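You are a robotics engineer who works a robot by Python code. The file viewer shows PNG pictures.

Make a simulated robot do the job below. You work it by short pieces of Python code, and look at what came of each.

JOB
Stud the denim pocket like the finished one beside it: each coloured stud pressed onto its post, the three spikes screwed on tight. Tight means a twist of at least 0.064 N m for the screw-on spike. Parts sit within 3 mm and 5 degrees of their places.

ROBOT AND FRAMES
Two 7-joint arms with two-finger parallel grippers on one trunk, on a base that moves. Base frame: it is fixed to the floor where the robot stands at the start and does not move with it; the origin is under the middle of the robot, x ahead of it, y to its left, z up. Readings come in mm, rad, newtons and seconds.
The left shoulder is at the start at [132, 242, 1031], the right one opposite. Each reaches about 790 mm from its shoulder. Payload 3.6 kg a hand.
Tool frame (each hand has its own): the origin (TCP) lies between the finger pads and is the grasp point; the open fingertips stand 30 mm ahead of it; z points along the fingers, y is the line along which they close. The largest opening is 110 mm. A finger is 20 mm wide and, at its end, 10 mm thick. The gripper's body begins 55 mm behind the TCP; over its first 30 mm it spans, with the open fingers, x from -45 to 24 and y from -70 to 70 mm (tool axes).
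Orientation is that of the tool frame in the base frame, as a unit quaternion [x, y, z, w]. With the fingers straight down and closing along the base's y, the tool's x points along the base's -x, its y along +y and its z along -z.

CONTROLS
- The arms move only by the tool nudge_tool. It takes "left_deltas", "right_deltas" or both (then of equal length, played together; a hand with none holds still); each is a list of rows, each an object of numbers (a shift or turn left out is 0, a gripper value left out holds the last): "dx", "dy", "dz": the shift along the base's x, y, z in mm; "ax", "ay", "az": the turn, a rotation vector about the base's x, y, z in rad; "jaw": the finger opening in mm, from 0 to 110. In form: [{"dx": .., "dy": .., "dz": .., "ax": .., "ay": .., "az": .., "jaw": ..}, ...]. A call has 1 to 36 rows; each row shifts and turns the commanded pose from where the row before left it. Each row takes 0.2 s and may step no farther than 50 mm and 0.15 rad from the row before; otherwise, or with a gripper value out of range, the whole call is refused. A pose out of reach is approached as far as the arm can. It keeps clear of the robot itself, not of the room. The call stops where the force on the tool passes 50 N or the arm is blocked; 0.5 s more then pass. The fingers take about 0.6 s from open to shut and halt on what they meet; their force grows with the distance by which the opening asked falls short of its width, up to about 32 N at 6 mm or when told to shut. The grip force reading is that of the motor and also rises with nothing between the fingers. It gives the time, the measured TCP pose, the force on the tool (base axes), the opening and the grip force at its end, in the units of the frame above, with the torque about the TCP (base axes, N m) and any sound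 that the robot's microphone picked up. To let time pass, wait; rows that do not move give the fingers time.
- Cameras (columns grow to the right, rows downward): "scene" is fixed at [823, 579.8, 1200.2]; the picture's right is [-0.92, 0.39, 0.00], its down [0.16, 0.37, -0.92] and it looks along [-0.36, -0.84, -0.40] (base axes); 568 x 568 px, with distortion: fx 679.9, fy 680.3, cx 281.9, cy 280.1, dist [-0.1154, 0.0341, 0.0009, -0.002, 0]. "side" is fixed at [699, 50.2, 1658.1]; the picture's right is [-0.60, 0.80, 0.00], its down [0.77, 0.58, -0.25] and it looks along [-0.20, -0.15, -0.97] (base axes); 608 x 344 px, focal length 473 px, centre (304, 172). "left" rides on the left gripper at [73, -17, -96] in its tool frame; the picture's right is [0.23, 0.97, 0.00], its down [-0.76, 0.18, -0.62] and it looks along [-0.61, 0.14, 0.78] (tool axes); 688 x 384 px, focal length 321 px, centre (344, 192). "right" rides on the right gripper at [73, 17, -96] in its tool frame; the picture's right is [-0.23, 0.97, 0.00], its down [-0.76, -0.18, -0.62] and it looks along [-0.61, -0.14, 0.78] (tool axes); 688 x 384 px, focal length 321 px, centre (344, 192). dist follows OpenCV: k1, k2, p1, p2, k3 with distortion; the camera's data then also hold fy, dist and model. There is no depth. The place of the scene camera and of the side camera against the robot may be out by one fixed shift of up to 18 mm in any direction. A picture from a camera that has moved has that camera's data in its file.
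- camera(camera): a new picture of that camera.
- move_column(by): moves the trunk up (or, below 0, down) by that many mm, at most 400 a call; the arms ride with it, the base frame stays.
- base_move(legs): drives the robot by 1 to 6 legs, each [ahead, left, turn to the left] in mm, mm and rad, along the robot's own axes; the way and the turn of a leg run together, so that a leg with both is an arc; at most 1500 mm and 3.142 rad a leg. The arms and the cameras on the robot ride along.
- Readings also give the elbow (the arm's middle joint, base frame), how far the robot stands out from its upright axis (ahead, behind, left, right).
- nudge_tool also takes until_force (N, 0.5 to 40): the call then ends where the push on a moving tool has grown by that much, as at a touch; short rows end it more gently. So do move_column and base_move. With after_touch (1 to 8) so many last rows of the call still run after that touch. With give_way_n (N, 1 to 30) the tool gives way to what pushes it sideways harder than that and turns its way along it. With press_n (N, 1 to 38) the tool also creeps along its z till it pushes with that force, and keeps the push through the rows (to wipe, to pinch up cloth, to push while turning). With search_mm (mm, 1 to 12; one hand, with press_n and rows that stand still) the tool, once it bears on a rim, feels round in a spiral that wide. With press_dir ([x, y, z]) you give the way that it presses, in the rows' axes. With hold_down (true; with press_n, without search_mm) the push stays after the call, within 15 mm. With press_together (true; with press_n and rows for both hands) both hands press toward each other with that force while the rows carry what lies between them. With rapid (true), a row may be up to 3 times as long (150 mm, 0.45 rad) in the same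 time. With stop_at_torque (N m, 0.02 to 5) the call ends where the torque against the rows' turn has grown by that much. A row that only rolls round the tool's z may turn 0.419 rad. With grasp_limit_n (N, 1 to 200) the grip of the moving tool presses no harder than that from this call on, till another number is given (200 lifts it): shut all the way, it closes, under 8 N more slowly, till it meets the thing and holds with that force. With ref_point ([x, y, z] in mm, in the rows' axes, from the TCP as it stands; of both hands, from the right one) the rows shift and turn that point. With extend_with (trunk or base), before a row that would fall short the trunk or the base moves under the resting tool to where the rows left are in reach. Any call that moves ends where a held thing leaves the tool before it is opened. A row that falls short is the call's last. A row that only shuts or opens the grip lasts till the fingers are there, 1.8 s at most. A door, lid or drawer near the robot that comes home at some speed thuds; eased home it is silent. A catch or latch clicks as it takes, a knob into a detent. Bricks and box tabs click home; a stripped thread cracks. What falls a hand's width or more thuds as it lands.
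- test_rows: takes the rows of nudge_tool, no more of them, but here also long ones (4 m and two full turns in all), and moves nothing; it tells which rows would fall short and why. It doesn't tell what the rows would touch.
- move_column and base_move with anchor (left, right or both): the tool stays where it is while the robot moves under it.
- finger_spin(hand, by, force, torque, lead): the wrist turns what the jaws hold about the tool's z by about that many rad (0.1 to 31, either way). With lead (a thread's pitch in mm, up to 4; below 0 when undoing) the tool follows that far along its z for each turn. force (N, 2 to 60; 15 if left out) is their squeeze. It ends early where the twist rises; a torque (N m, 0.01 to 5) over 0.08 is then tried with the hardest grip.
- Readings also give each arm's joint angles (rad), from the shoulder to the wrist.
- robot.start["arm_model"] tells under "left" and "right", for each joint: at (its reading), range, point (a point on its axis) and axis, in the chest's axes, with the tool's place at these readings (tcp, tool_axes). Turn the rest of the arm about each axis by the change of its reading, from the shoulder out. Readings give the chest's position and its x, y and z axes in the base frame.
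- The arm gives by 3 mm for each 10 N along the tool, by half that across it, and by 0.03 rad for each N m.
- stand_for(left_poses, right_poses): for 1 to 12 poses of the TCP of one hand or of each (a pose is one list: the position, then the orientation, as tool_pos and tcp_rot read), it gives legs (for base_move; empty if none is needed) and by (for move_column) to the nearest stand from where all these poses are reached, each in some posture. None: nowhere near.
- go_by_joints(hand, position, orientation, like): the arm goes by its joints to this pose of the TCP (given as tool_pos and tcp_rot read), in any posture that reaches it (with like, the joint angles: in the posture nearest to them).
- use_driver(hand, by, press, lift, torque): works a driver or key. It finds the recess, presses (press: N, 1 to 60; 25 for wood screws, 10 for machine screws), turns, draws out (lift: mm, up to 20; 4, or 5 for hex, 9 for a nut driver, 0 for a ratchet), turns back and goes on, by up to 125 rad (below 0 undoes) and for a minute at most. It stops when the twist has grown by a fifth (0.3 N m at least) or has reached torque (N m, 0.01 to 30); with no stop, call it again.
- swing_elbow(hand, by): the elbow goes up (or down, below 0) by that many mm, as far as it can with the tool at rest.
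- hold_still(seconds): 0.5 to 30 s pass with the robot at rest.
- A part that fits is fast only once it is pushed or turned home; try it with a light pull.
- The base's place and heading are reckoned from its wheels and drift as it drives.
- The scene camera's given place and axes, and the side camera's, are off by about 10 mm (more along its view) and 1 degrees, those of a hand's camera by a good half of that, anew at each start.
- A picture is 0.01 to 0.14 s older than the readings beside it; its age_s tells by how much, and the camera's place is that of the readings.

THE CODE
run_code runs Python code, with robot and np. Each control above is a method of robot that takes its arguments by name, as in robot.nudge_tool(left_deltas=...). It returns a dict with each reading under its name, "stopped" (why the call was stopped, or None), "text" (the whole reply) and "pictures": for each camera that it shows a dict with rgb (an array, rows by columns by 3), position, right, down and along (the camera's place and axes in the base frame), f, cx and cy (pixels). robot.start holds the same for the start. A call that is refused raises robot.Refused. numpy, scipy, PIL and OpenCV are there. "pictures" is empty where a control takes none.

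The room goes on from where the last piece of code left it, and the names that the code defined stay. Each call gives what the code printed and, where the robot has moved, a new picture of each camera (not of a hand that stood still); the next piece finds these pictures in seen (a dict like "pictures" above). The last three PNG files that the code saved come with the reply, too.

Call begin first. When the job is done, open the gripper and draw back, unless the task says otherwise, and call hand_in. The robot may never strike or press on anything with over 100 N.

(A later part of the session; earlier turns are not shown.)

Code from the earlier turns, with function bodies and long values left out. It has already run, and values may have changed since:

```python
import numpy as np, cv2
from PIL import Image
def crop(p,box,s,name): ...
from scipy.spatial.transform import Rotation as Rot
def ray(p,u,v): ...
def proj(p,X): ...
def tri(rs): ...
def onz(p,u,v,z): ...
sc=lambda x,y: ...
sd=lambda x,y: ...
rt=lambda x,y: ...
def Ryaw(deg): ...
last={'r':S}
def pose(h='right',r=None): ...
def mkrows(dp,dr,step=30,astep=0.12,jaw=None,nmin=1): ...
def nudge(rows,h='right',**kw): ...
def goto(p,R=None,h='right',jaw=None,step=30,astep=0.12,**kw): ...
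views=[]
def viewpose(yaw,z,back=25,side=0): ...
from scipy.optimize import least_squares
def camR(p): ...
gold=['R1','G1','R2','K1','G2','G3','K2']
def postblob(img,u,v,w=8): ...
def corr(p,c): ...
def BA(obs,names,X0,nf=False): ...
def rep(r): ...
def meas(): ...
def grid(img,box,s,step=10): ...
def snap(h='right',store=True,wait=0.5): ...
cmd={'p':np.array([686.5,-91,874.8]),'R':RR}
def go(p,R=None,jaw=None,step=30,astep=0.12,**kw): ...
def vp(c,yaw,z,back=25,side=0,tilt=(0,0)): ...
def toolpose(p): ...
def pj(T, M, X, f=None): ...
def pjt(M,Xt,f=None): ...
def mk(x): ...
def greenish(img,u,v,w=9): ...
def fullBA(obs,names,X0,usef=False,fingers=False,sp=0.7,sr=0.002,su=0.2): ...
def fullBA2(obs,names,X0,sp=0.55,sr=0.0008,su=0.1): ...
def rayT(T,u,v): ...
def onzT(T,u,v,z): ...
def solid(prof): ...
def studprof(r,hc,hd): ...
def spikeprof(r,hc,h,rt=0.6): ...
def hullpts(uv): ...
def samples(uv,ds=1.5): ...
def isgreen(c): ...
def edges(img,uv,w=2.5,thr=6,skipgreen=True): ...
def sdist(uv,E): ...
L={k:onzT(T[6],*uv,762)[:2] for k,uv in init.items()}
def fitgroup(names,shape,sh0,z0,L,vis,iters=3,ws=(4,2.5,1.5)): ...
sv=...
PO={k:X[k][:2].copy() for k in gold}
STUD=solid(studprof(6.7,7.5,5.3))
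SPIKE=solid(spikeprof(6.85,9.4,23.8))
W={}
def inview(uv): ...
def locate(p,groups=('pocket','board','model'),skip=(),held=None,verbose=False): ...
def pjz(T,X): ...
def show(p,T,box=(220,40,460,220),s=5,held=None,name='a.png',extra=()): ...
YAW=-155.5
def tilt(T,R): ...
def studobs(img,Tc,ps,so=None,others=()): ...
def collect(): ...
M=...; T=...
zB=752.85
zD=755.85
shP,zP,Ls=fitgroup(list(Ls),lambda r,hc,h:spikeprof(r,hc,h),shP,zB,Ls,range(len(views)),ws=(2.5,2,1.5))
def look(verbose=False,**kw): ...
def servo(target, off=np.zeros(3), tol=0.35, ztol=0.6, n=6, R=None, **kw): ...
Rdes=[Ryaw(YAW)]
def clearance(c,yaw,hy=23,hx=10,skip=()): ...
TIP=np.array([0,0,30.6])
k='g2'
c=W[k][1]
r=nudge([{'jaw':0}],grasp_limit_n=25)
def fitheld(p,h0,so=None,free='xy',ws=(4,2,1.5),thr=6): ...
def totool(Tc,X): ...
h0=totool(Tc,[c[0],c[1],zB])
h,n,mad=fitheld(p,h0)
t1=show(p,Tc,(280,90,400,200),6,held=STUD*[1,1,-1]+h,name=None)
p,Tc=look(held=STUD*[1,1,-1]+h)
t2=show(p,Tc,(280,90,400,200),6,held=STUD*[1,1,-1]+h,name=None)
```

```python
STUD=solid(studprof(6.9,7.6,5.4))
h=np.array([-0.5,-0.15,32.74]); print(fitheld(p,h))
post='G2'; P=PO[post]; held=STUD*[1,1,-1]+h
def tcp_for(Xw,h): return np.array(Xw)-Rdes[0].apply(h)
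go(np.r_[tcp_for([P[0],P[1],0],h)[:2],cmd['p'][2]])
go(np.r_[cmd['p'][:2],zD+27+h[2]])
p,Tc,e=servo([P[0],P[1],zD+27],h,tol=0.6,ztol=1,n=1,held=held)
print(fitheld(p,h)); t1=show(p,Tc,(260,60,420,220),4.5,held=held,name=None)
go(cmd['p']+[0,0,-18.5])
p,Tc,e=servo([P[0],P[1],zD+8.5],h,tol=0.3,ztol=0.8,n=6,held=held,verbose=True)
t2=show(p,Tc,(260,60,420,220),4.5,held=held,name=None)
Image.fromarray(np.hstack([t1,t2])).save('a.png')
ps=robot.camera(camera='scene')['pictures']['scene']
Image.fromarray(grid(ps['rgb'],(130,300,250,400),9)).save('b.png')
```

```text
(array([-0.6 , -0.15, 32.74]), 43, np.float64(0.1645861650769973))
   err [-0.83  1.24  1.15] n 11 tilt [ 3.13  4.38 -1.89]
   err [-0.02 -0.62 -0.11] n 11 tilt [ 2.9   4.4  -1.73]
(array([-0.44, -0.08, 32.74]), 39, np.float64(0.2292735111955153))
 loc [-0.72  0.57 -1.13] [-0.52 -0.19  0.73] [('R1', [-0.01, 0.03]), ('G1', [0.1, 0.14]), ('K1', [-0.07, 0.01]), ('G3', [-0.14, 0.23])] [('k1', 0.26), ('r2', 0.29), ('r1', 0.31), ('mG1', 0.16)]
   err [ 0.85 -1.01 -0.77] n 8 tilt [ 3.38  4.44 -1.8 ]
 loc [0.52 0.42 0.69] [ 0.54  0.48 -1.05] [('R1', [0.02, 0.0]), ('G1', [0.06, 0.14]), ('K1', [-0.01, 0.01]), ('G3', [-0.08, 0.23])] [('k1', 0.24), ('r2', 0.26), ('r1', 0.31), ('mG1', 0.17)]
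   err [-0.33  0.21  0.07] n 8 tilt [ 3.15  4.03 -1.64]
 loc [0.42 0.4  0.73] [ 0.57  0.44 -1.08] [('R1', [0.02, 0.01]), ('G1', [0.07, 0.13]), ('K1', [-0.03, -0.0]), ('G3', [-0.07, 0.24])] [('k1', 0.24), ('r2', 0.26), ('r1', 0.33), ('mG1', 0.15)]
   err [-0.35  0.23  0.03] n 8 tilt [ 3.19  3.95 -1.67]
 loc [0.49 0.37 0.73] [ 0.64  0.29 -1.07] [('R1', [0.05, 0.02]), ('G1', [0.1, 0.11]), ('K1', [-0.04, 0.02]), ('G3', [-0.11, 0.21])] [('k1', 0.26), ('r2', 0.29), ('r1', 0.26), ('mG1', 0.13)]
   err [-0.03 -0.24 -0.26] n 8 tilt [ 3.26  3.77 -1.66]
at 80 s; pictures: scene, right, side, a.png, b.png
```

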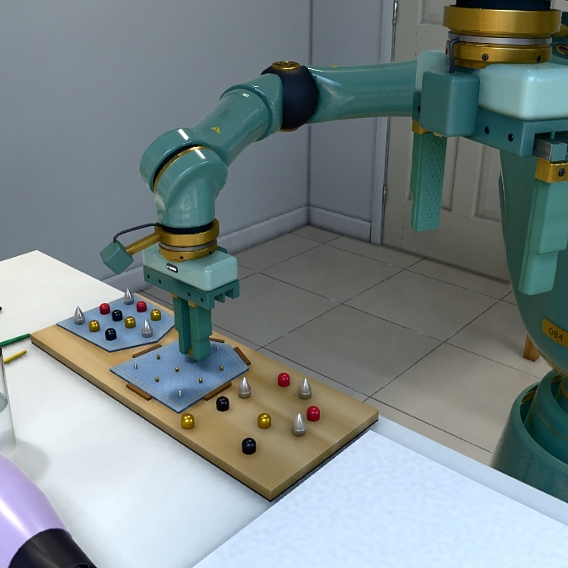

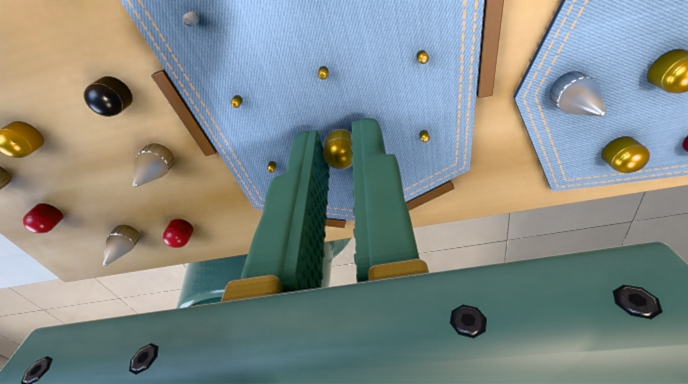

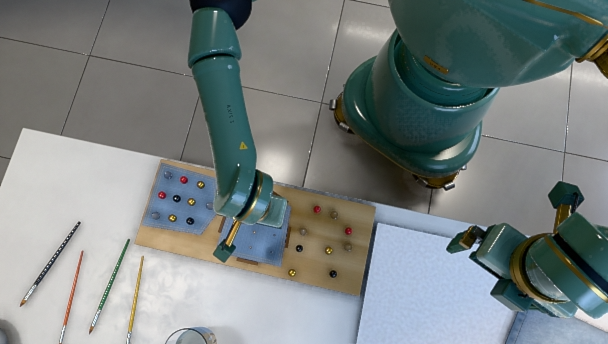

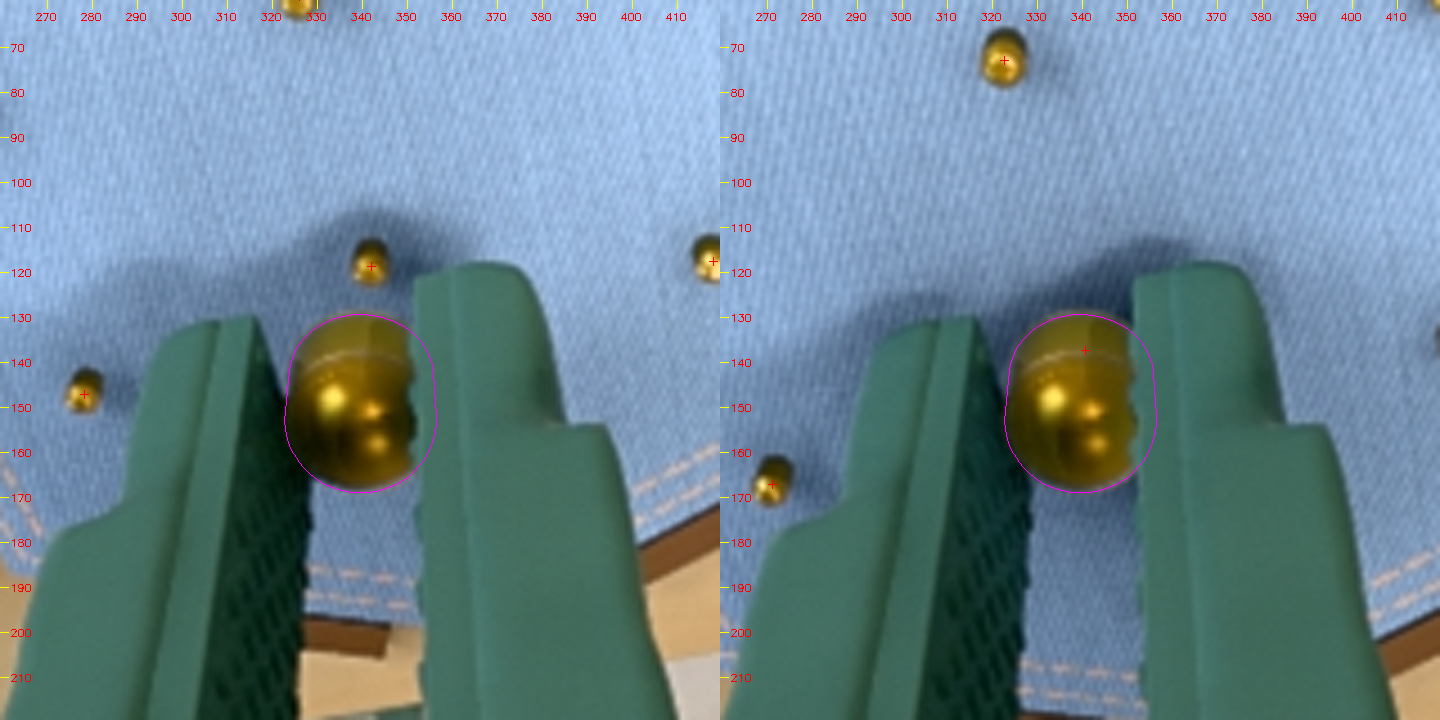

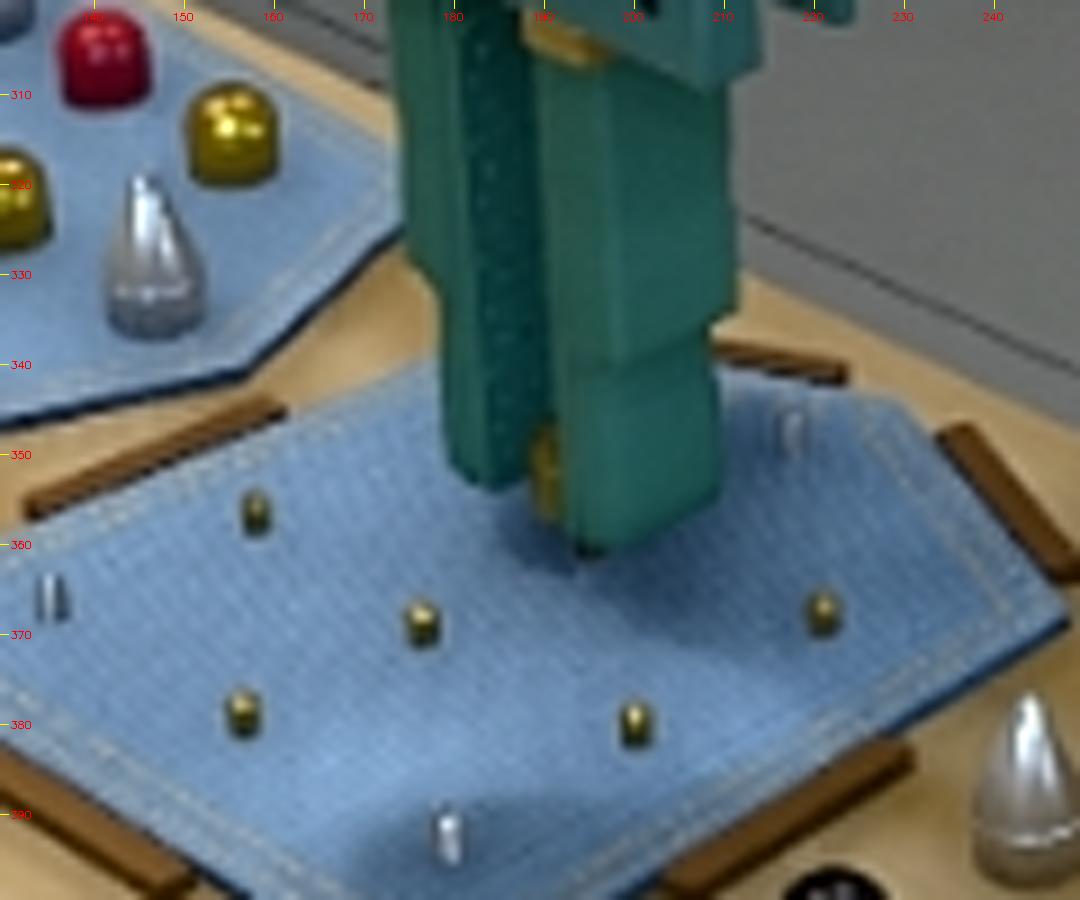

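```python
def sounds(r):
    return [(k,v) for k,v in r.items() if 'sound' in k.lower() or 'hear' in k.lower() or 'micro' in k.lower()]
def state(P,h,**kw):
    p,Tc=look(**kw); b=Tc[0]+Tc[1].apply(h); r=last['r']
    return np.r_[b[:2]-P,b[2]-zD],np.array(r['right_mean force']),r
keys0=set(last['r'].keys())
def newkeys(r): return {k:v for k,v in r.items() if k not in keys0 and 'joints allow' not in k}
for i in range(14):
    r1=go(cmd['p']+[0,0,-1.2]); e,f,r=state(P,h,held=held)
    print(round(cmd['p'][2],1),e,f,r['right_finger_gap'],newkeys(r1),newkeys(r))
    if f[2]>8: break
print(r1['text'])
```

```text
796.4 [0.61 0.39 6.87] [ 0.05 -0.02 -0.46] 13.1 {} {}
795.2 [0.44 0.03 5.28] [ 0.24 -0.26 -0.12] 13.1 {} {}
794.0 [0.11 0.5  4.54] [ 0.21  0.02 -0.43] 13.1 {} {}
792.8 [0.51 0.47 4.14] [-0.31 -0.33  1.22] 13.1 {} {}
791.6 [0.58 0.35 1.88] [-0.09 -0.19 -0.17] 13.1 {} {}
790.4 [0.35 0.54 1.15] [-0.31  0.   -0.32] 13.1 {} {}
789.2 [ 0.48 -0.11 -0.14] [0.21 0.11 1.33] 13.1 {} {}
788.0 [0.45 0.21 0.21] [-1.89  0.52  4.48] 13.1 {'heard': 'snap'} {}
786.8 [0.54 0.22 0.18] [-1.97 -0.32  7.74] 13.1 {} {}
785.6 [0.48 0.22 0.16] [1.15 0.17 9.87] 13.1 {} {}
time_s: 88.7
left_tool_pos: [534.0, 240.8, 1033.0]
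left_tcp_rot: [-0.001, 1.0, 0.0, 0.0]
left_wrist_force: [0.7, -0.1, -0.6]
left_torque: [0.02, 0.0, 0.02]
left_finger_gap: 110.0
left_finger_force: 0.0
left_joint angles: [2.4, 0.791, -1.66, 1.674, 2.78, -2.267, 1.733]
left_elbow: [342.8, 442.9, 1145.9]
right_tool_pos: [645.3, -94.3, 789.1]
right_tcp_rot: [0.977, 0.211, 0.002, -0.002]
right_wrist_force: [1.9, -0.4, 8.9]
right_torque: [-0.07, -0.01, 0.02]
right_finger_gap: 13.1
right_finger_force: 24.4
right_joint angles: [1.864, 0.267, -1.707, 1.141, -2.056, 1.716, -0.075]
right_elbow: [439.5, -296.9, 1017.8]
right joints allow a turn about the tool's z of: [3.316, -2.967]
trunk travel left (down, up): [-150.0, 613.0]
robot x, y, heading: [4.1, 0.2, 0.003]
stands out: [744.0, 270.0, 512.0, 367.0]
chest position: [113.9, 0.7, 1036.3]
chest axes: [[0.9497, 0.0, -0.313], [-0.0001, 1.0, -0.0003], [0.313, 0.0003, 0.9497]]
at 89 s; pictures: scene, right, side
```

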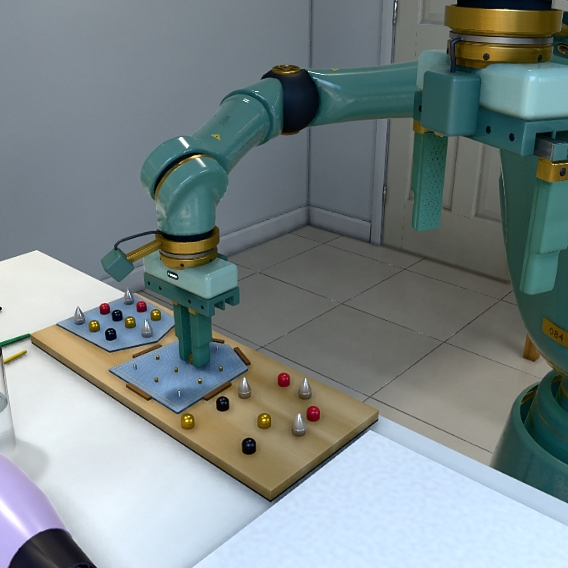

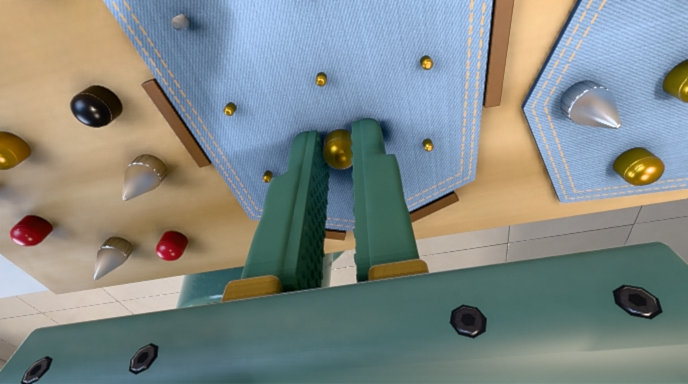

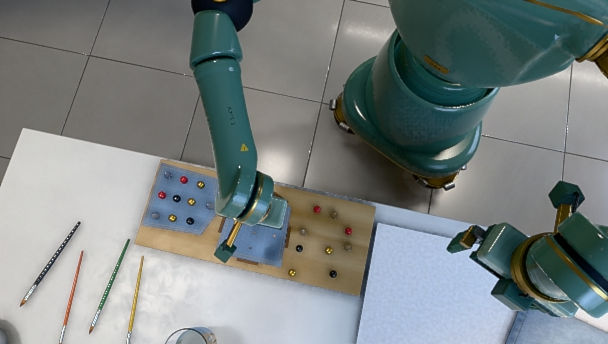

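```python
def both(P,h,held):
    p=snap(store=False); out=[]
    for g in (('pocket',),('board','model')):
        Tc=locate(p,groups=g,held=held); b=Tc[0]+Tc[1].apply(h); out.append(np.r_[b[:2]-P,b[2]-zD])
    last['p']=p
    return out,np.array(last['r']['right_mean force'])
for dz in (-1.8,3,1.5,1,1):
    r1=go(cmd['p']+[0,0,dz]); o,f=both(P,h,held)
    print(round(cmd['p'][2],1),o,f,newkeys(r1),fitheld(last['p'],h)[0])
    if f[2]<-2: break
```

```text
783.8 [array([-0.36, -0.  ,  0.42]), array([0.66, 0.46, 0.11])] [-1.62 -1.31 11.56] {} [-0.31 -0.05 32.74]
786.8 [array([-0.37,  0.01,  0.42]), array([0.63, 0.53, 0.16])] [ 0.15 -1.23  5.58] {} [-0.32 -0.06 32.74]
788.3 [array([-0.37,  0.01,  0.43]), array([0.6 , 0.59, 0.17])] [ 0.56 -1.04  3.08] {} [-0.31 -0.05 32.74]
789.3 [array([-0.38, -0.01,  0.47]), array([0.65, 0.47, 0.49])] [-1.57 -0.07 -0.39] {} [-0.3  -0.08 32.74]
790.3 [array([-0.37, -0.  ,  0.5 ]), array([0.39, 1.  , 0.75])] [-0.3  -0.35 -0.85] {} [-0.32 -0.12 32.74]
at 94 s; pictures: scene, side
```

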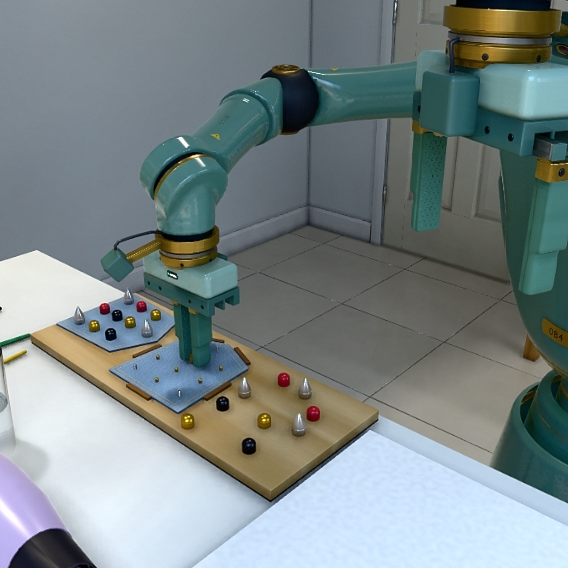

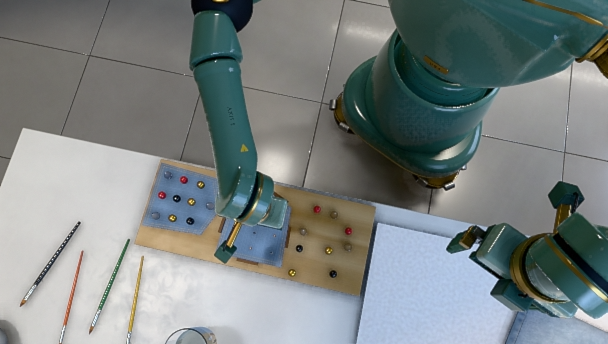

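```python
go(cmd['p']+[0,0,-2.2]); nudge([{'jaw':24}]); go(cmd['p']+[0,0,40])
W['G2']=('stud',np.r_[PO['G2'],zD],'pocket')
PC=np.r_[PO['K1'],0]; Q=np.zeros(3)
def pk(X,q=None):
    q=Q if q is None else q
    X=np.array(X,float); return Rot.from_rotvec([0,0,q[2]]).apply(X-PC)+PC+[q[0],q[1],0]
def wpos(k,q=None):
    kd,ps,g=W[k]; return pk(ps,q) if g=='pocket' else ps
def shape(kd): return STUD if kd=='stud' else SPIKE
def locate(p,groups=('pocket','board','model'),skip=(),held=None,verbose=False):
    global Q
    T0=toolpose(p); img=p['rgb']; x=np.r_[np.zeros(6),Q]; Q0=Q.copy()
    TT=lambda x:(T0[0]+x[:3],Rot.from_rotvec(x[3:6])*T0[1])
    heq=hullpts(pjt(M,held))[1] if held is not None else None
    for it,w in enumerate((4.5,2.5,1.5)):
        Tc=TT(x); pts=[];sil=[]
        WP={k:wpos(k,x[6:]) for k in W}
        hs={k:pj(Tc,M,shape(kd)+WP[k]) for k,(kd,ps,g) in W.items() if kd!='post' and k not in skip and pjz(Tc,ps)>40}
        heqs={k:hullpts(v)[1] for k,v in hs.items()}
        if heq is not None: heqs['held']=heq
        for k,(kd,_,g) in W.items():
            ps=WP[k]
            if g not in groups or k in skip or pjz(Tc,ps)<40: continue
            if kd=='post':
                uv=pj(Tc,M,ps); ww=int(np.ceil(321/pjz(Tc,ps)*3.6))+3
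                if not inview(uv+[[-ww,-ww],[ww,ww]]) or greenish(img,*uv[0],w=ww+1): continue
                if any((uv@e[:,:2].T+e[:,2]).max()<ww*1.4+2 for e in heqs.values()): continue
                b=postblob(img,*uv[0],w=ww)
                if b is None or not np.all(np.isfinite(b)): continue
                pts.append((k,b))
            elif kd=='stud':
                uv=hs[k]
                if not inview(uv): continue
                E,n=edges(img,uv,w)
                for kk,e in heqs.items():
                    if kk!=k and len(E): E=E[(E@e[:,:2].T+e[:,2]).max(1)>3]
                if len(E)>0.55*n: sil.append((k,E))
        def res(x):
            Tc=TT(x); r=[x[:3]/0.6,x[3:6]/0.001,(x[6:]-Q0)/[0.7,0.7,0.012]]
            r+=[(pj(Tc,M,wpos(k,x[6:]))[0]-b)/0.12 for k,b in pts]
            r+=[sdist(pj(Tc,M,STUD+wpos(k,x[6:])),E)/(0.15*np.sqrt(len(E)/2)) for k,E in sil]
            return np.concatenate(r)
        s=least_squares(res,x,x_scale=[1,1,1,.005,.005,.005,1,1,.01],loss='soft_l1',f_scale=1.0,max_nfev=10); x=s.x
    Tc=TT(x); Q=x[6:].copy()
    if verbose:
        print(' loc',x[:3],x[3:6]*1000,'Q',Q*[1,1,57.3],[(k,np.round(pj(Tc,M,wpos(k))[0]-b,2).tolist()) for k,b in pts],[(k,round(float(np.median(np.abs(sdist(pj(Tc,M,STUD+wpos(k)),E)))),2)) for k,E in sil])
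    used=[a[0] for a in pts+sil]
    p['T']=Tc; p['n']=(sum(W[k][2]=='pocket' for k in used),sum(W[k][2]!='pocket' for k in used))
    return Tc
def show(p,T,box=(220,40,460,220),s=5,held=None,name='a.png',extra=()):
    t=grid(p['rgb'],box,s,step=10 if s>3.5 else 50)
    cvt=lambda uv:np.round((uv-box[:2]+0.5)*s).astype(np.int32)
    for k,(kd,_,g) in W.items():
        ps=wpos(k)
        if pjz(T,ps)<40: continue
        if kd=='post': cv2.drawMarker(t,tuple(int(a) for a in cvt(pj(T,M,ps)[0])),(255,0,0),cv2.MARKER_CROSS,8,1)
        else: cv2.polylines(t,[cvt(hullpts(pj(T,M,shape(kd)+ps))[0])],True,(0,255,255),1)
    for so in extra: cv2.polylines(t,[cvt(hullpts(pj(T,M,so))[0])],True,(255,0,0),1)
    if held is not None: cv2.polylines(t,[cvt(hullpts(pjt(M,held))[0])],True,(255,0,255),1)
    if name: Image.fromarray(t).save(name)
    return t
p,Tc=look(verbose=True); p,Tc=look(verbose=True)
o=studobs(p['rgb'],Tc,wpos('G2')); print(o, pj(Tc,M,wpos('G2')+[0,0,6]))
show(p,Tc,(180,0,500,200),4.4)
```

```text
loc [ 0.88 -0.3  -0.75] [0.03 1.52 1.14] Q [0.92 0.5  0.02] [('R1', [0.11, -0.04]), ('G1', [-0.01, 0.07]), ('K1', [-0.02, 0.02]), ('G3', [-0.0, 0.06])] [('G2', 0.23), ('k1', 0.19), ('g1', 0.27), ('r2', 0.26), ('r1', 0.37), ('mG2', 0.1), ('mG1', 0.07), ('mR1', 0.23)]
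 loc [ 0.93 -0.36 -0.74] [0.13 1.35 1.03] Q [0.92 0.49 0.02] [('R1', [0.07, -0.03]), ('G1', [0.01, 0.1]), ('K1', [-0.04, -0.01]), ('G3', [0.0, 0.06])] [('G2', 0.22), ('k1', 0.19), ('g1', 0.27), ('r2', 0.29), ('r1', 0.37), ('mG2', 0.1), ('mG1', 0.09)]
(array([342.71, 108.69]), np.float64(0.14796366596138455)) [[342.68 108.48]]
at 97 s; pictures: scene, right, side, a.png
```

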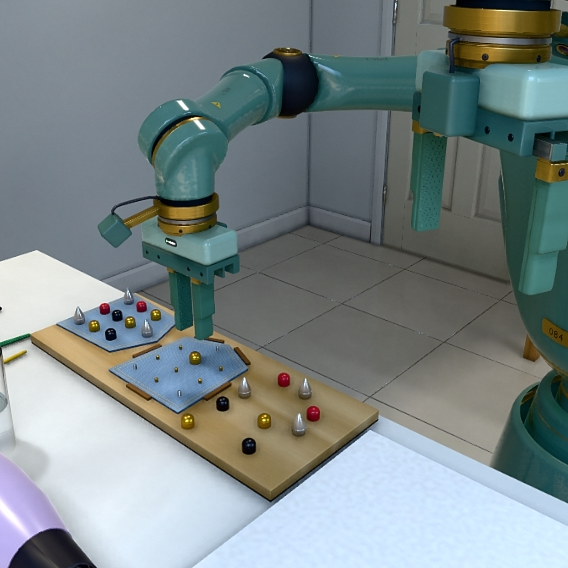

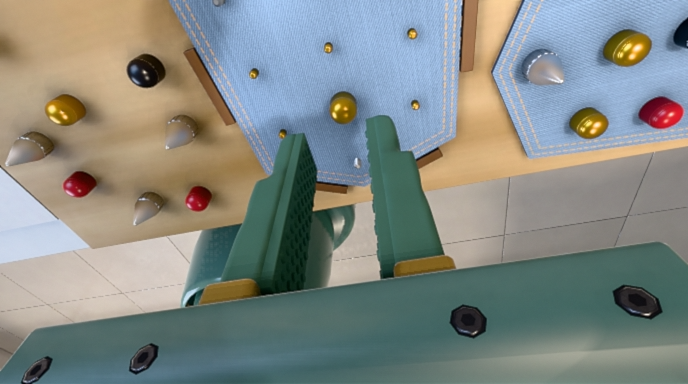

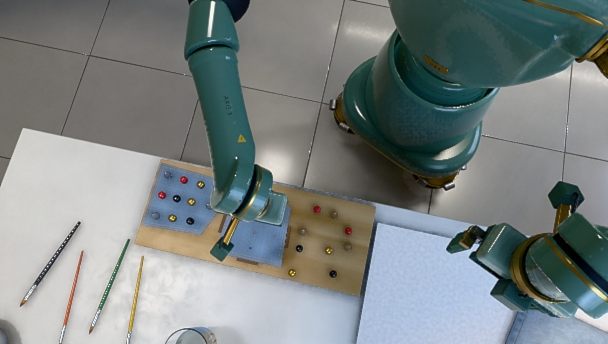

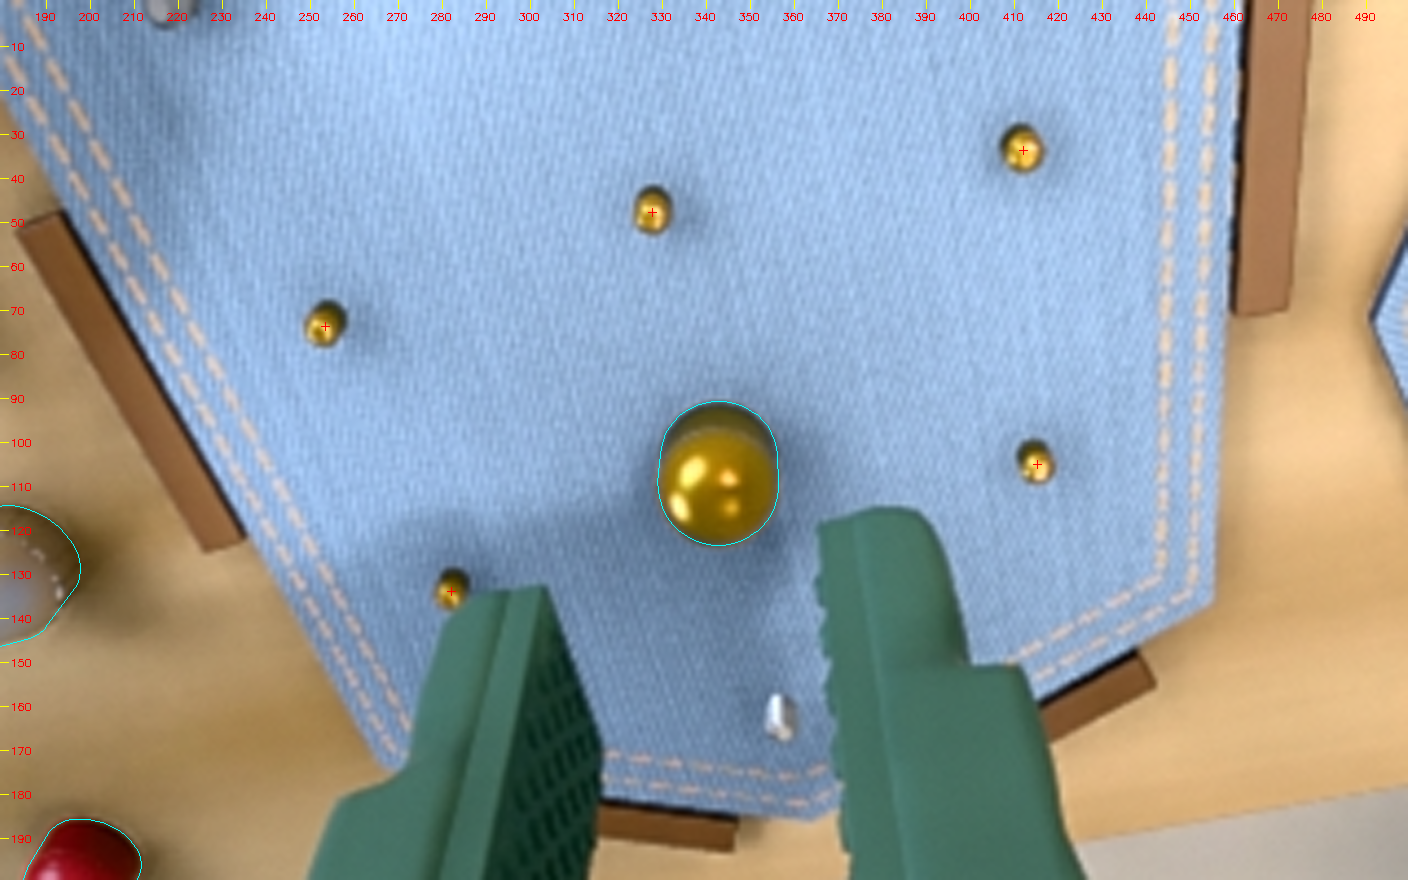

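```python
def servo(target,off=np.zeros(3),tol=0.35,ztol=0.6,n=6,quiet=True,**kw):
    log=[]
    for i in range(n+1):
        p,Tc=look(**kw); tg=np.array(target() if callable(target) else target); e=tg-(Tc[0]+Tc[1].apply(off))
        log.append(np.round(e,2).tolist())
        if (np.linalg.norm(e[:2])<tol and abs(e[2])<ztol) or i==n: break
        assert np.linalg.norm(e)<6,('big error',e)
        go(cmd['p']+(0.9 if i==0 else 0.75)*e)
    print('   servo',log,'n',p['n'],'tilt',tilt(Tc,Rdes[0]).round(0))
    return p,Tc,e
def setyaw(y): Rdes[0]=Ryaw(y); return Rdes[0]
ZT=828
def pick(k,yaw=YAW,jaw=23,grip=25,hgt=1.7):
    kd,c,_=W[k]; so=shape(kd); top=so[:,2].max()
    print('pick',k,'clearance',round(clearance(c,yaw,hy=jaw/2+11.5,skip=(k,)),1))
    assert cmd['p'][2]>ZT-5
    go([c[0],c[1],ZT],setyaw(yaw),jaw=jaw)
    z1=27 if kd=='spike' or k in('r1','r2','k1','g1') else 18
    go([c[0],c[1],zB+z1+30.6]); servo([c[0],c[1],zB+z1],TIP,tol=0.8,ztol=1.2,n=3)
    r=go(cmd['p']+[0,0,-(z1-6)],step=8,until_force=6); assert not r['stopped']
    servo([c[0],c[1],zB+6],TIP,tol=0.7,ztol=0.8,n=2)
    go(cmd['p']+[0,0,-(6-hgt)]); p,Tc,e=servo([c[0],c[1],zB+hgt],TIP,tol=0.8,ztol=0.6,n=3)
    r=nudge([{'jaw':0}],grasp_limit_n=grip)
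    p,Tc=look(skip=(k,)); h0=totool(Tc,[c[0],c[1],zB]); print('   h0',h0,'gap',last['r']['right_finger_gap'],last['r']['right_finger_force'],last['r']['right_mean force'])
    assert 11<last['r']['right_finger_gap']<15.5
    h0[1]=-0.1; W.pop(k)
    go(np.r_[cmd['p'][:2],ZT+4]); p,Tc=look(held=so*[1,1,-1]+h0)
    h,n,mad=fitheld(p,h0,so); print('   held',h,n,round(mad,2),last['r']['right_finger_gap'])
    last['tpick']=show(p,Tc,(280,90,400,210),4,held=so*[1,1,-1]+h,name=None)
    return h
def over(post,h,so,yaw=YAW,zlow=8.5):
    held=so*[1,1,-1]+h; tg=lambda z:(lambda:pk(np.r_[PO[post],zD+z]))
    setyaw(yaw)
    go(np.r_[tcp_for(tg(0)(),h)[:2],cmd['p'][2]],Rdes[0])
    go(np.r_[cmd['p'][:2],zD+27+h[2]])
    p,Tc,e=servo(tg(27),h,tol=0.8,ztol=1.2,n=1,held=held)
    h2,n,mad=fitheld(p,h,so); print('   held',h2,n,round(mad,2))
    assert np.linalg.norm(h2-h)<0.8
    h=(h+h2)/2; held=so*[1,1,-1]+h
    last['tover']=show(p,Tc,(280,90,400,210),4,held=held,name=None)
    go(cmd['p']+[0,0,-(27-zlow)+e[2]])
    p,Tc,e=servo(tg(zlow),h,tol=0.35,ztol=0.8,n=7,held=held)
    return h
def st(post,h,held):
    p,Tc=look(held=held); b=Tc[0]+Tc[1].apply(h); r=last['r']
    return b-pk(np.r_[PO[post],zD]),np.array(r['right_mean force'])
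def press(post,h):
    held=STUD*[1,1,-1]+h; heard=[]; corr_=np.zeros(2)
    for i in range(16):
        r1=go(cmd['p']+np.r_[corr_,-1.4]); e,f=st(post,h,held)
        heard+=[r['heard'] for r in (r1,last['r']) if 'heard' in r]
        print('   ',round(cmd['p'][2],1),e,f,heard)
        corr_=-0.5*e[:2] if (e[2]>3.5 and np.linalg.norm(e[:2])>0.4) else np.zeros(2)
        if f[2]>5 and e[2]>2.5: print('   stands on the post'); return False
        if f[2]>10: break
    return ('snap' in ' '.join(heard)) and e[2]<0.9
def release(post,kd='stud',jaw=23):
    for i in range(4):
        f=last['r'].get('right_mean force',last['r']['right_wrist_force'])
        if f[2]<3: break
        go(cmd['p']+[0,0,min(3,0.3*f[2])]); snap(store=False)
    nudge([{'jaw':jaw}]); go(np.r_[cmd['p'][:2],ZT],step=15)
    W[post]=(kd,np.r_[PO[post],zD],'pocket')
    p,Tc=look(); print('   Q',Q*[1,1,57.3])
    if kd=='stud':
        o=studobs(p['rgb'],Tc,wpos(post)); print('   seat px',None if o is None else o[0]-pj(Tc,M,wpos(post)+[0,0,6])[0])
    last['tdone']=show(p,Tc,(220,30,460,190),3,name=None)
def stud(k,post,yaw=YAW,name='a.png'):
    h=pick(k,yaw); h=over(post,h,STUD); last['h']=h
    ok=press(post,h); print('ok',ok)
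    if ok:
        release(post); Image.fromarray(np.hstack([last['tpick'],last['tover'],last['tdone']])).save(name)
    return ok
stud('k1','K1')
```

```text
pick k1 clearance 15.5
   servo [[-1.61, 0.01, 0.87], [-0.01, 0.02, -0.34]] n (7, 5) tilt [ 1. -4. -2.]
   servo [[0.75, 0.09, -0.08], [0.11, -0.01, -0.38]] n (7, 4) tilt [ 1. -5. -2.]
   servo [[-0.33, -0.04, -2.29], [-0.32, -0.06, -2.22], [-0.34, -0.07, -2.11], [-0.31, -0.08, -1.98]] n (7, 4) tilt [ -8. -15.  -1.]
   h0 [-0.44 -4.94 34.29] gap 13.0 21.7 [4.27, -9.23, 16.2]
   held [-0.88 -0.2  34.29] 44 0.13 13.1
   servo [[0.02, 0.79, 0.68]] n (4, 8) tilt [ 5.  3. -5.]
   held [-0.98 -0.17 34.29] 41 0.21
   servo [[-0.68, 0.65, 0.8], [-0.45, 0.26, -0.39], [0.13, -0.69, 0.17], [-0.15, 0.17, -0.08]] n (4, 6) tilt [ 5.  3. -5.]
    798.5 [ 0.08 -0.62  6.88] [ 0.   -0.27 -0.14] []
    797.1 [0.04 0.97 5.74] [ 0.25 -0.21 -0.42] []
    795.7 [0.24 0.06 4.87] [ 0.09  0.47 -0.34] []
    794.3 [ 0.12 -0.42  3.17] [-0.07 -0.29 -0.19] []
    792.9 [-0.1  -0.22  2.68] [-1.86 -0.37  3.22] []
    791.5 [-0.23 -0.11 -0.12] [-2.15 -0.06  0.36] []
    790.1 [-0.2  -0.18 -0.51] [-2.23 -0.44  0.95] []
    788.7 [-0.6  -0.27 -0.58] [-3.66 -1.16  4.03] ['snap']
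    787.3 [-0.67 -0.2  -0.73] [-2.8  -1.01  7.12] ['snap']
    785.9 [-0.68 -0.15 -0.78] [-2.62 -0.88  9.51] ['snap']
    784.5 [-0.69 -0.16 -0.81] [-3.21 -1.52 11.13] ['snap']
ok True
   Q [ 1.05  0.37 -0.08]
   seat px [-0.04  0.14]
at 131 s; pictures: scene, right, side, a.png
```

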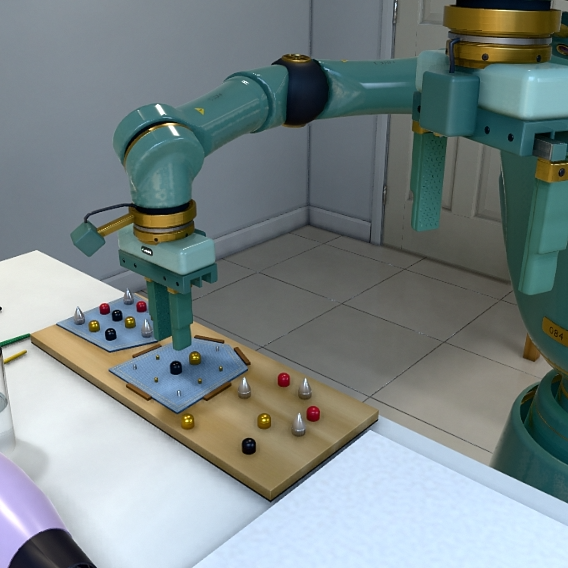

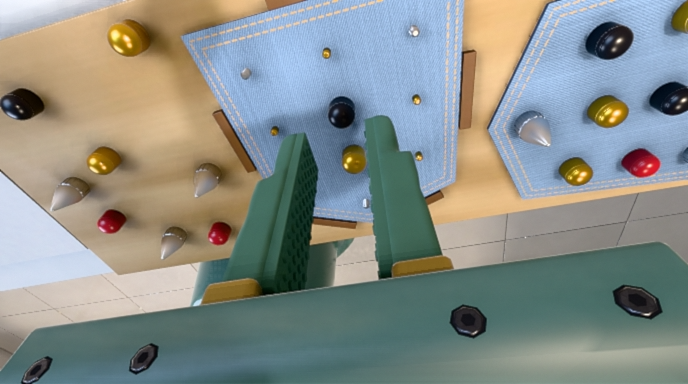

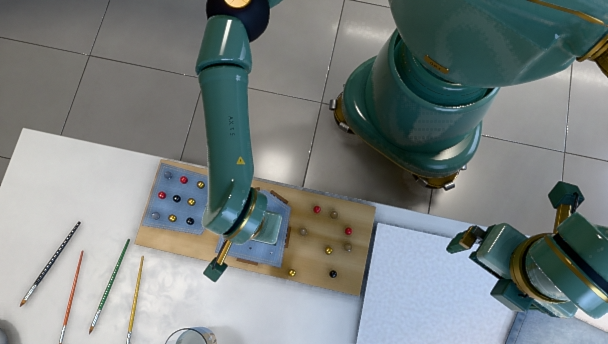

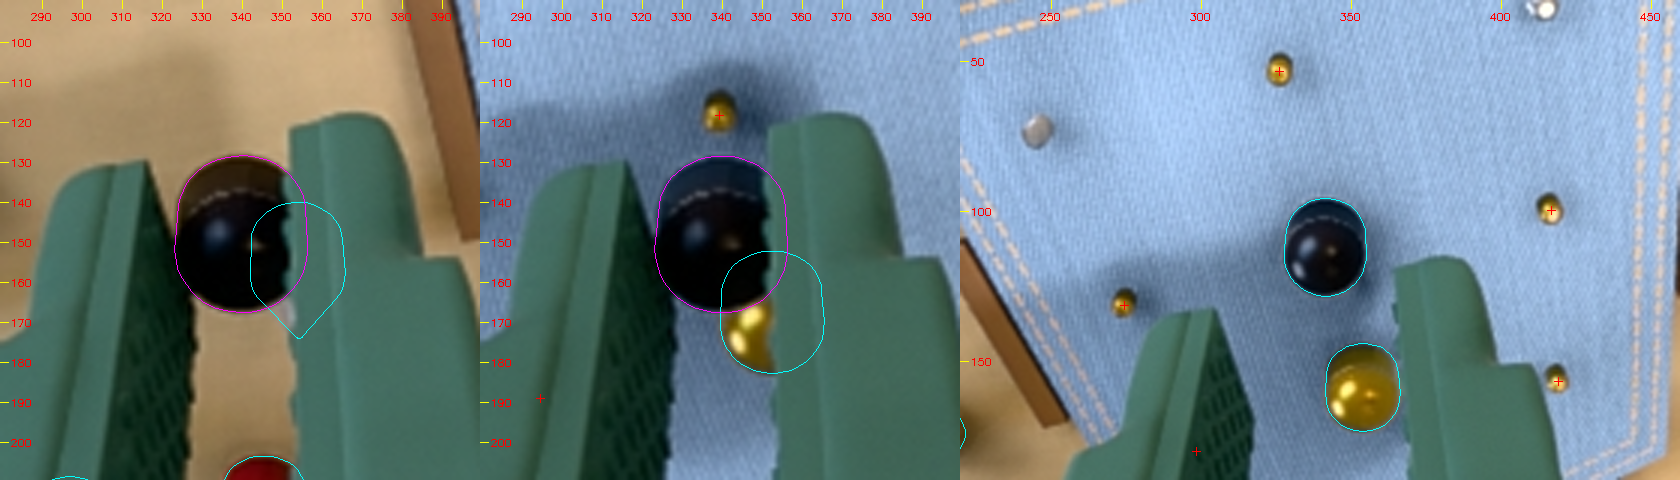

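```python
p=last['p'];Tc=last['T']
stopA=[onzT(Tc,u,v,757)[:2] for u,v in [(213,113),(221,110),(256,167),(246,172)]]
stopB=[onzT(T[7],u,v,757)[:2] for u,v in [(470,143),(526,149),(524,156),(468,150)]]
edge=[onzT(T[14],u,v,zD)[:2] for u,v in [(336,38),(387,201),(462,211)]]
print(stopA,stopB,edge)
def seg(pts,closed=True):
    pts=list(pts)+([pts[0]] if closed else []); return np.vstack([np.linspace(a,b,30) for a,b in zip(pts,pts[1:])])
OBS=np.vstack([seg(stopA),seg(stopB),seg(edge,False)])
def clearance(c,yaw,hy=23,hx=10,skip=()):
    best=99;Ri=Ryaw(yaw).inv()
    for k,(kd,ps,g) in W.items():
        if k in skip: continue
        d=Ri.apply(np.r_[ps[:2]-c[:2],0])
        q=np.maximum(np.abs(d[:2])-[hx,hy],0); best=min(best,np.linalg.norm(q)-(2 if kd=='post' else 7))
    d=Ri.apply(np.c_[OBS-c[:2],np.zeros(len(OBS))]); q=np.maximum(np.abs(d[:,:2])-[hx,hy],0)
    return min(best,np.linalg.norm(q,axis=1).min())
for k in L:
    if k in W: print(k,[(y,round(float(clearance(W[k][1],y,skip=(k,))),1)) for y in (-215,-195,-175,-155,-135,-115,-95)])
def servo(target,off=np.zeros(3),tol=0.35,ztol=0.6,n=6,quiet=True,**kw):
    log=[]
    for i in range(n+1):
        p,Tc=look(**kw); tg=np.array(target() if callable(target) else target); e=tg-(Tc[0]+Tc[1].apply(off))
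        log.append(np.round(e,2).tolist())
        assert np.linalg.norm(last['r']['right_mean force'])<2.5,('touch',last['r']['right_mean force'],log)
        if (np.linalg.norm(e[:2])<tol and abs(e[2])<ztol) or i==n: break
        assert np.linalg.norm(e)<6,('big error',e)
        go(cmd['p']+(0.9 if i==0 else 0.75)*e)
    print('   servo',log,'n',p['n'],'tilt',tilt(Tc,Rdes[0]).round(0))
    return p,Tc,e
t=grid(views[14]['rgb'],(150,0,600,230),3,50)
for q in pj(T[14],M,np.c_[OBS,np.full(len(OBS),756.5)]): cv2.circle(t,tuple(int(a) for a in (q-[150,0]+.5)*3),1,(255,0,0),-1)
Image.fromarray(t).save('b.png')
stud('g3','G1')
```

```text
[array([657.99, -17.03]), array([660.52, -21.26]), array([627.49, -39.88]), array([622.64, -34.04])] [array([591.51, -67.07]), array([ 594.1 , -106.86]), array([ 588.63, -108.49]), array([586.07, -68.05])] [array([692.5 ,  -5.51]), array([590.9 , -63.42]), array([ 595.29, -119.81])]
k2 [(-215, 13.0), (-195, 11.4), (-175, 15.7), (-155, 22.9), (-135, 26.3), (-115, 24.4), (-95, 17.8)]
g1 [(-215, 13.0), (-195, 11.4), (-175, 8.7), (-155, 5.3), (-135, 7.4), (-115, 5.6), (-95, 7.5)]
s3 [(-215, -2.0), (-195, 2.3), (-175, 8.7), (-155, 5.3), (-135, 7.4), (-115, 5.6), (-95, 2.1)]
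s2 [(-215, 9.3), (-195, 3.1), (-175, 0.0), (-155, 0.8), (-135, 0.0), (-115, 0.3), (-95, 3.6)]
r2 [(-215, -2.0), (-195, 2.3), (-175, 8.9), (-155, 10.4), (-135, 12.3), (-115, 8.8), (-95, 2.1)]
r1 [(-215, 10.7), (-195, 3.5), (-175, 2.9), (-155, 3.8), (-135, 2.0), (-115, 7.3), (-95, 14.0)]
s1 [(-215, 8.6), (-195, 3.5), (-175, 2.9), (-155, 3.8), (-135, 2.0), (-115, 7.3), (-95, 14.0)]
g3 [(-215, 3.5), (-195, 0.0), (-175, 0.7), (-155, 0.0), (-135, 3.7), (-115, 9.6), (-95, 13.0)]
pick g3 clearance 0.0
Traceback (most recent call last):
  File "code24", line 34, in <module>
    stud('g3','G1')
    ~~~~^^^^^^^^^^^
  File "code23", line 70, in stud
    h=pick(k,yaw); h=over(post,h,STUD); last['h']=h
  File "code23", line 20, in pick
    go([c[0],c[1],zB+z1+30.6]); servo([c[0],c[1],zB+z1],TIP,tol=0.8,ztol=1.2,n=3)
                                ~~~~~^^^^^^^^^^^^^^^^^^^^^^^^^^^^^^^^^^^^^^^^^^^^
  File "code24", line 27, in servo
    assert np.linalg.norm(e)<6,('big error',e)
           ^^^^^^^^^^^^^^^^^^^
AssertionError: ('big error', array([ 4.09, 17.43, -0.16]))
at 133 s; pictures: scene, right, side, b.png
```

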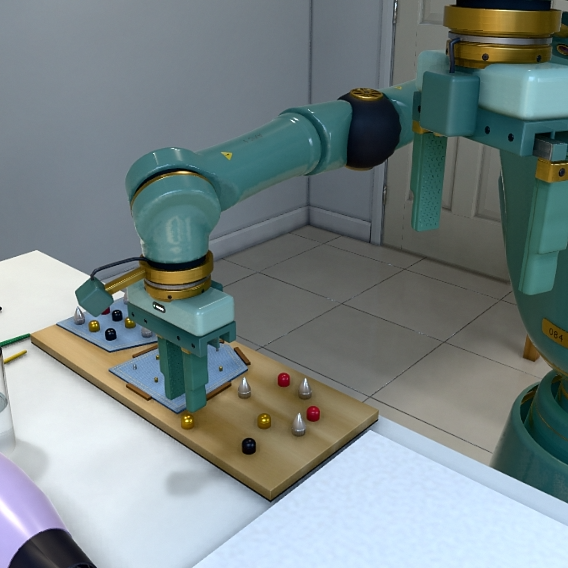

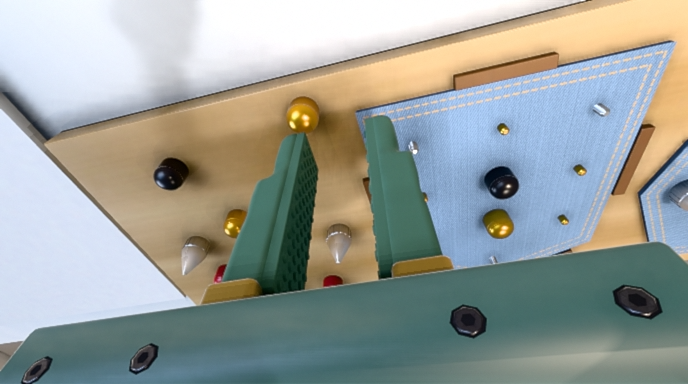

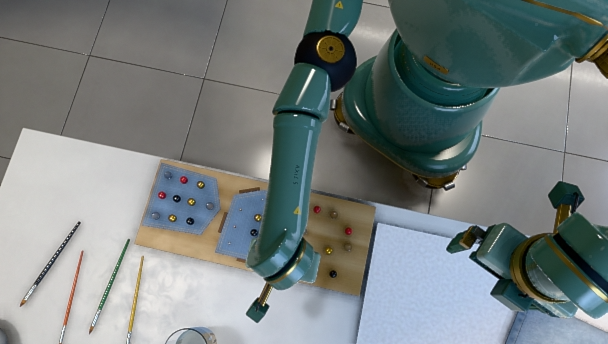

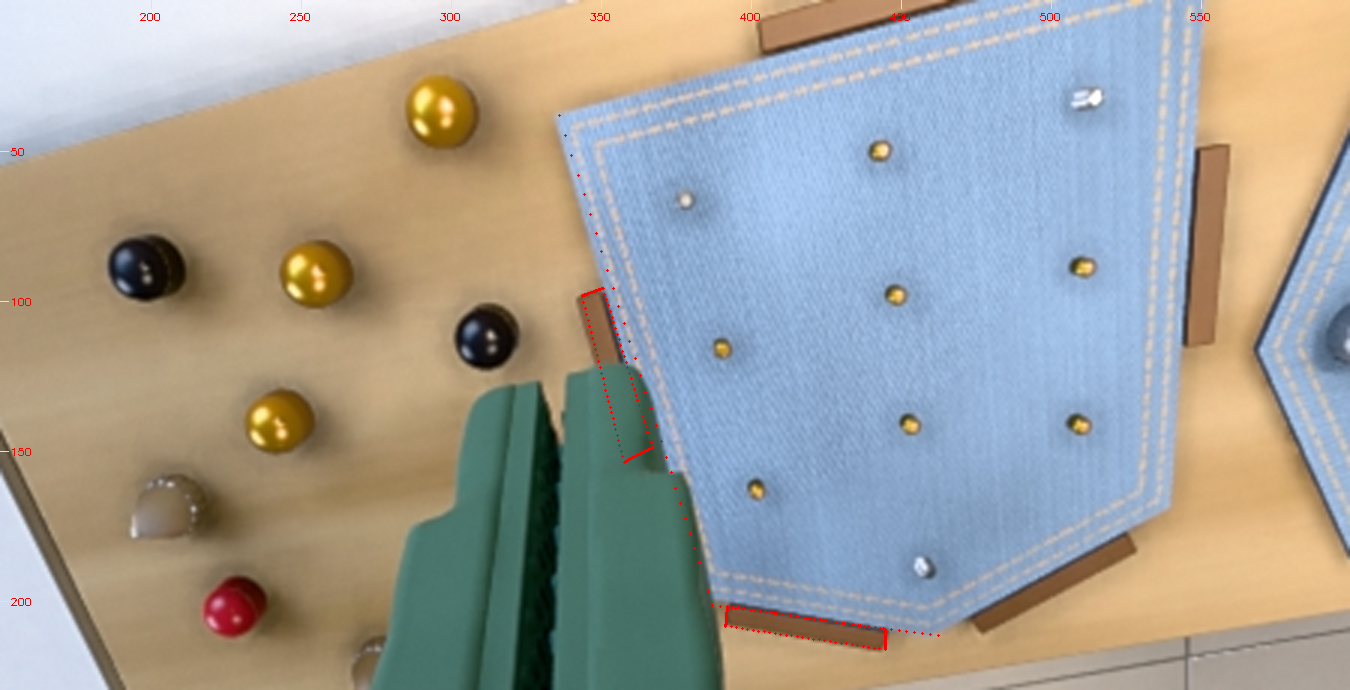

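```python
r=robot.hold_still(seconds=0.5); print(r['text']); print(cmd['p'])
print(robot.test_rows(right_deltas=[{'dx':4,'dy':17},{'dz':-15}])['text'])
```

```text
time_s: 133.6
left_tool_pos: [534.9, 240.4, 1032.6]
left_tcp_rot: [-0.001, 1.0, 0.0, -0.001]
left_wrist_force: [0.9, -0.4, -0.7]
left_mean force: [0.23, -0.09, 0.08]
left_torque: [-0.03, 0.02, 0.0]
left_finger_gap: 110.0
left_finger_force: 0.1
left_joint angles: [2.402, 0.791, -1.662, 1.674, 2.782, -2.269, 1.735]
left_elbow: [343.3, 444.4, 1147.1]
right_tool_pos: [683.6, 0.1, 802.7]
right_tcp_rot: [0.978, 0.21, 0.001, 0.0]
right_wrist_force: [1.0, 0.1, 1.2]
right_mean force: [-0.01, -0.11, 0.28]
right_torque: [-0.01, 0.03, 0.01]
right_finger_gap: 22.9
right_finger_force: 0.0
right_joint angles: [1.84, -0.312, -1.728, 0.209, -2.005, 1.801, -0.463]
right_elbow: [420.5, -120.1, 1010.3]
trunk travel left (down, up): [-150.0, 613.0]
robot x, y, heading: [4.1, 0.2, 0.003]
stands out: [782.0, 270.0, 511.0, 309.0]
chest position: [113.1, 0.7, 1035.9]
chest axes: [[0.9493, -0.0001, -0.3143], [0.0, 1.0, -0.0002], [0.3143, 0.0002, 0.9493]]
[688.44  17.96 801.45]
right hand would fall short: row 1 (row 1: the arm is stretched; short by 17.0 mm and 0.0 rad; the last pose is in reach with the trunk moved by -150.0 mm; with extend_with the robot looks for a place from which the rows are in reach)
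at 134 s; pictures: scene, side
```

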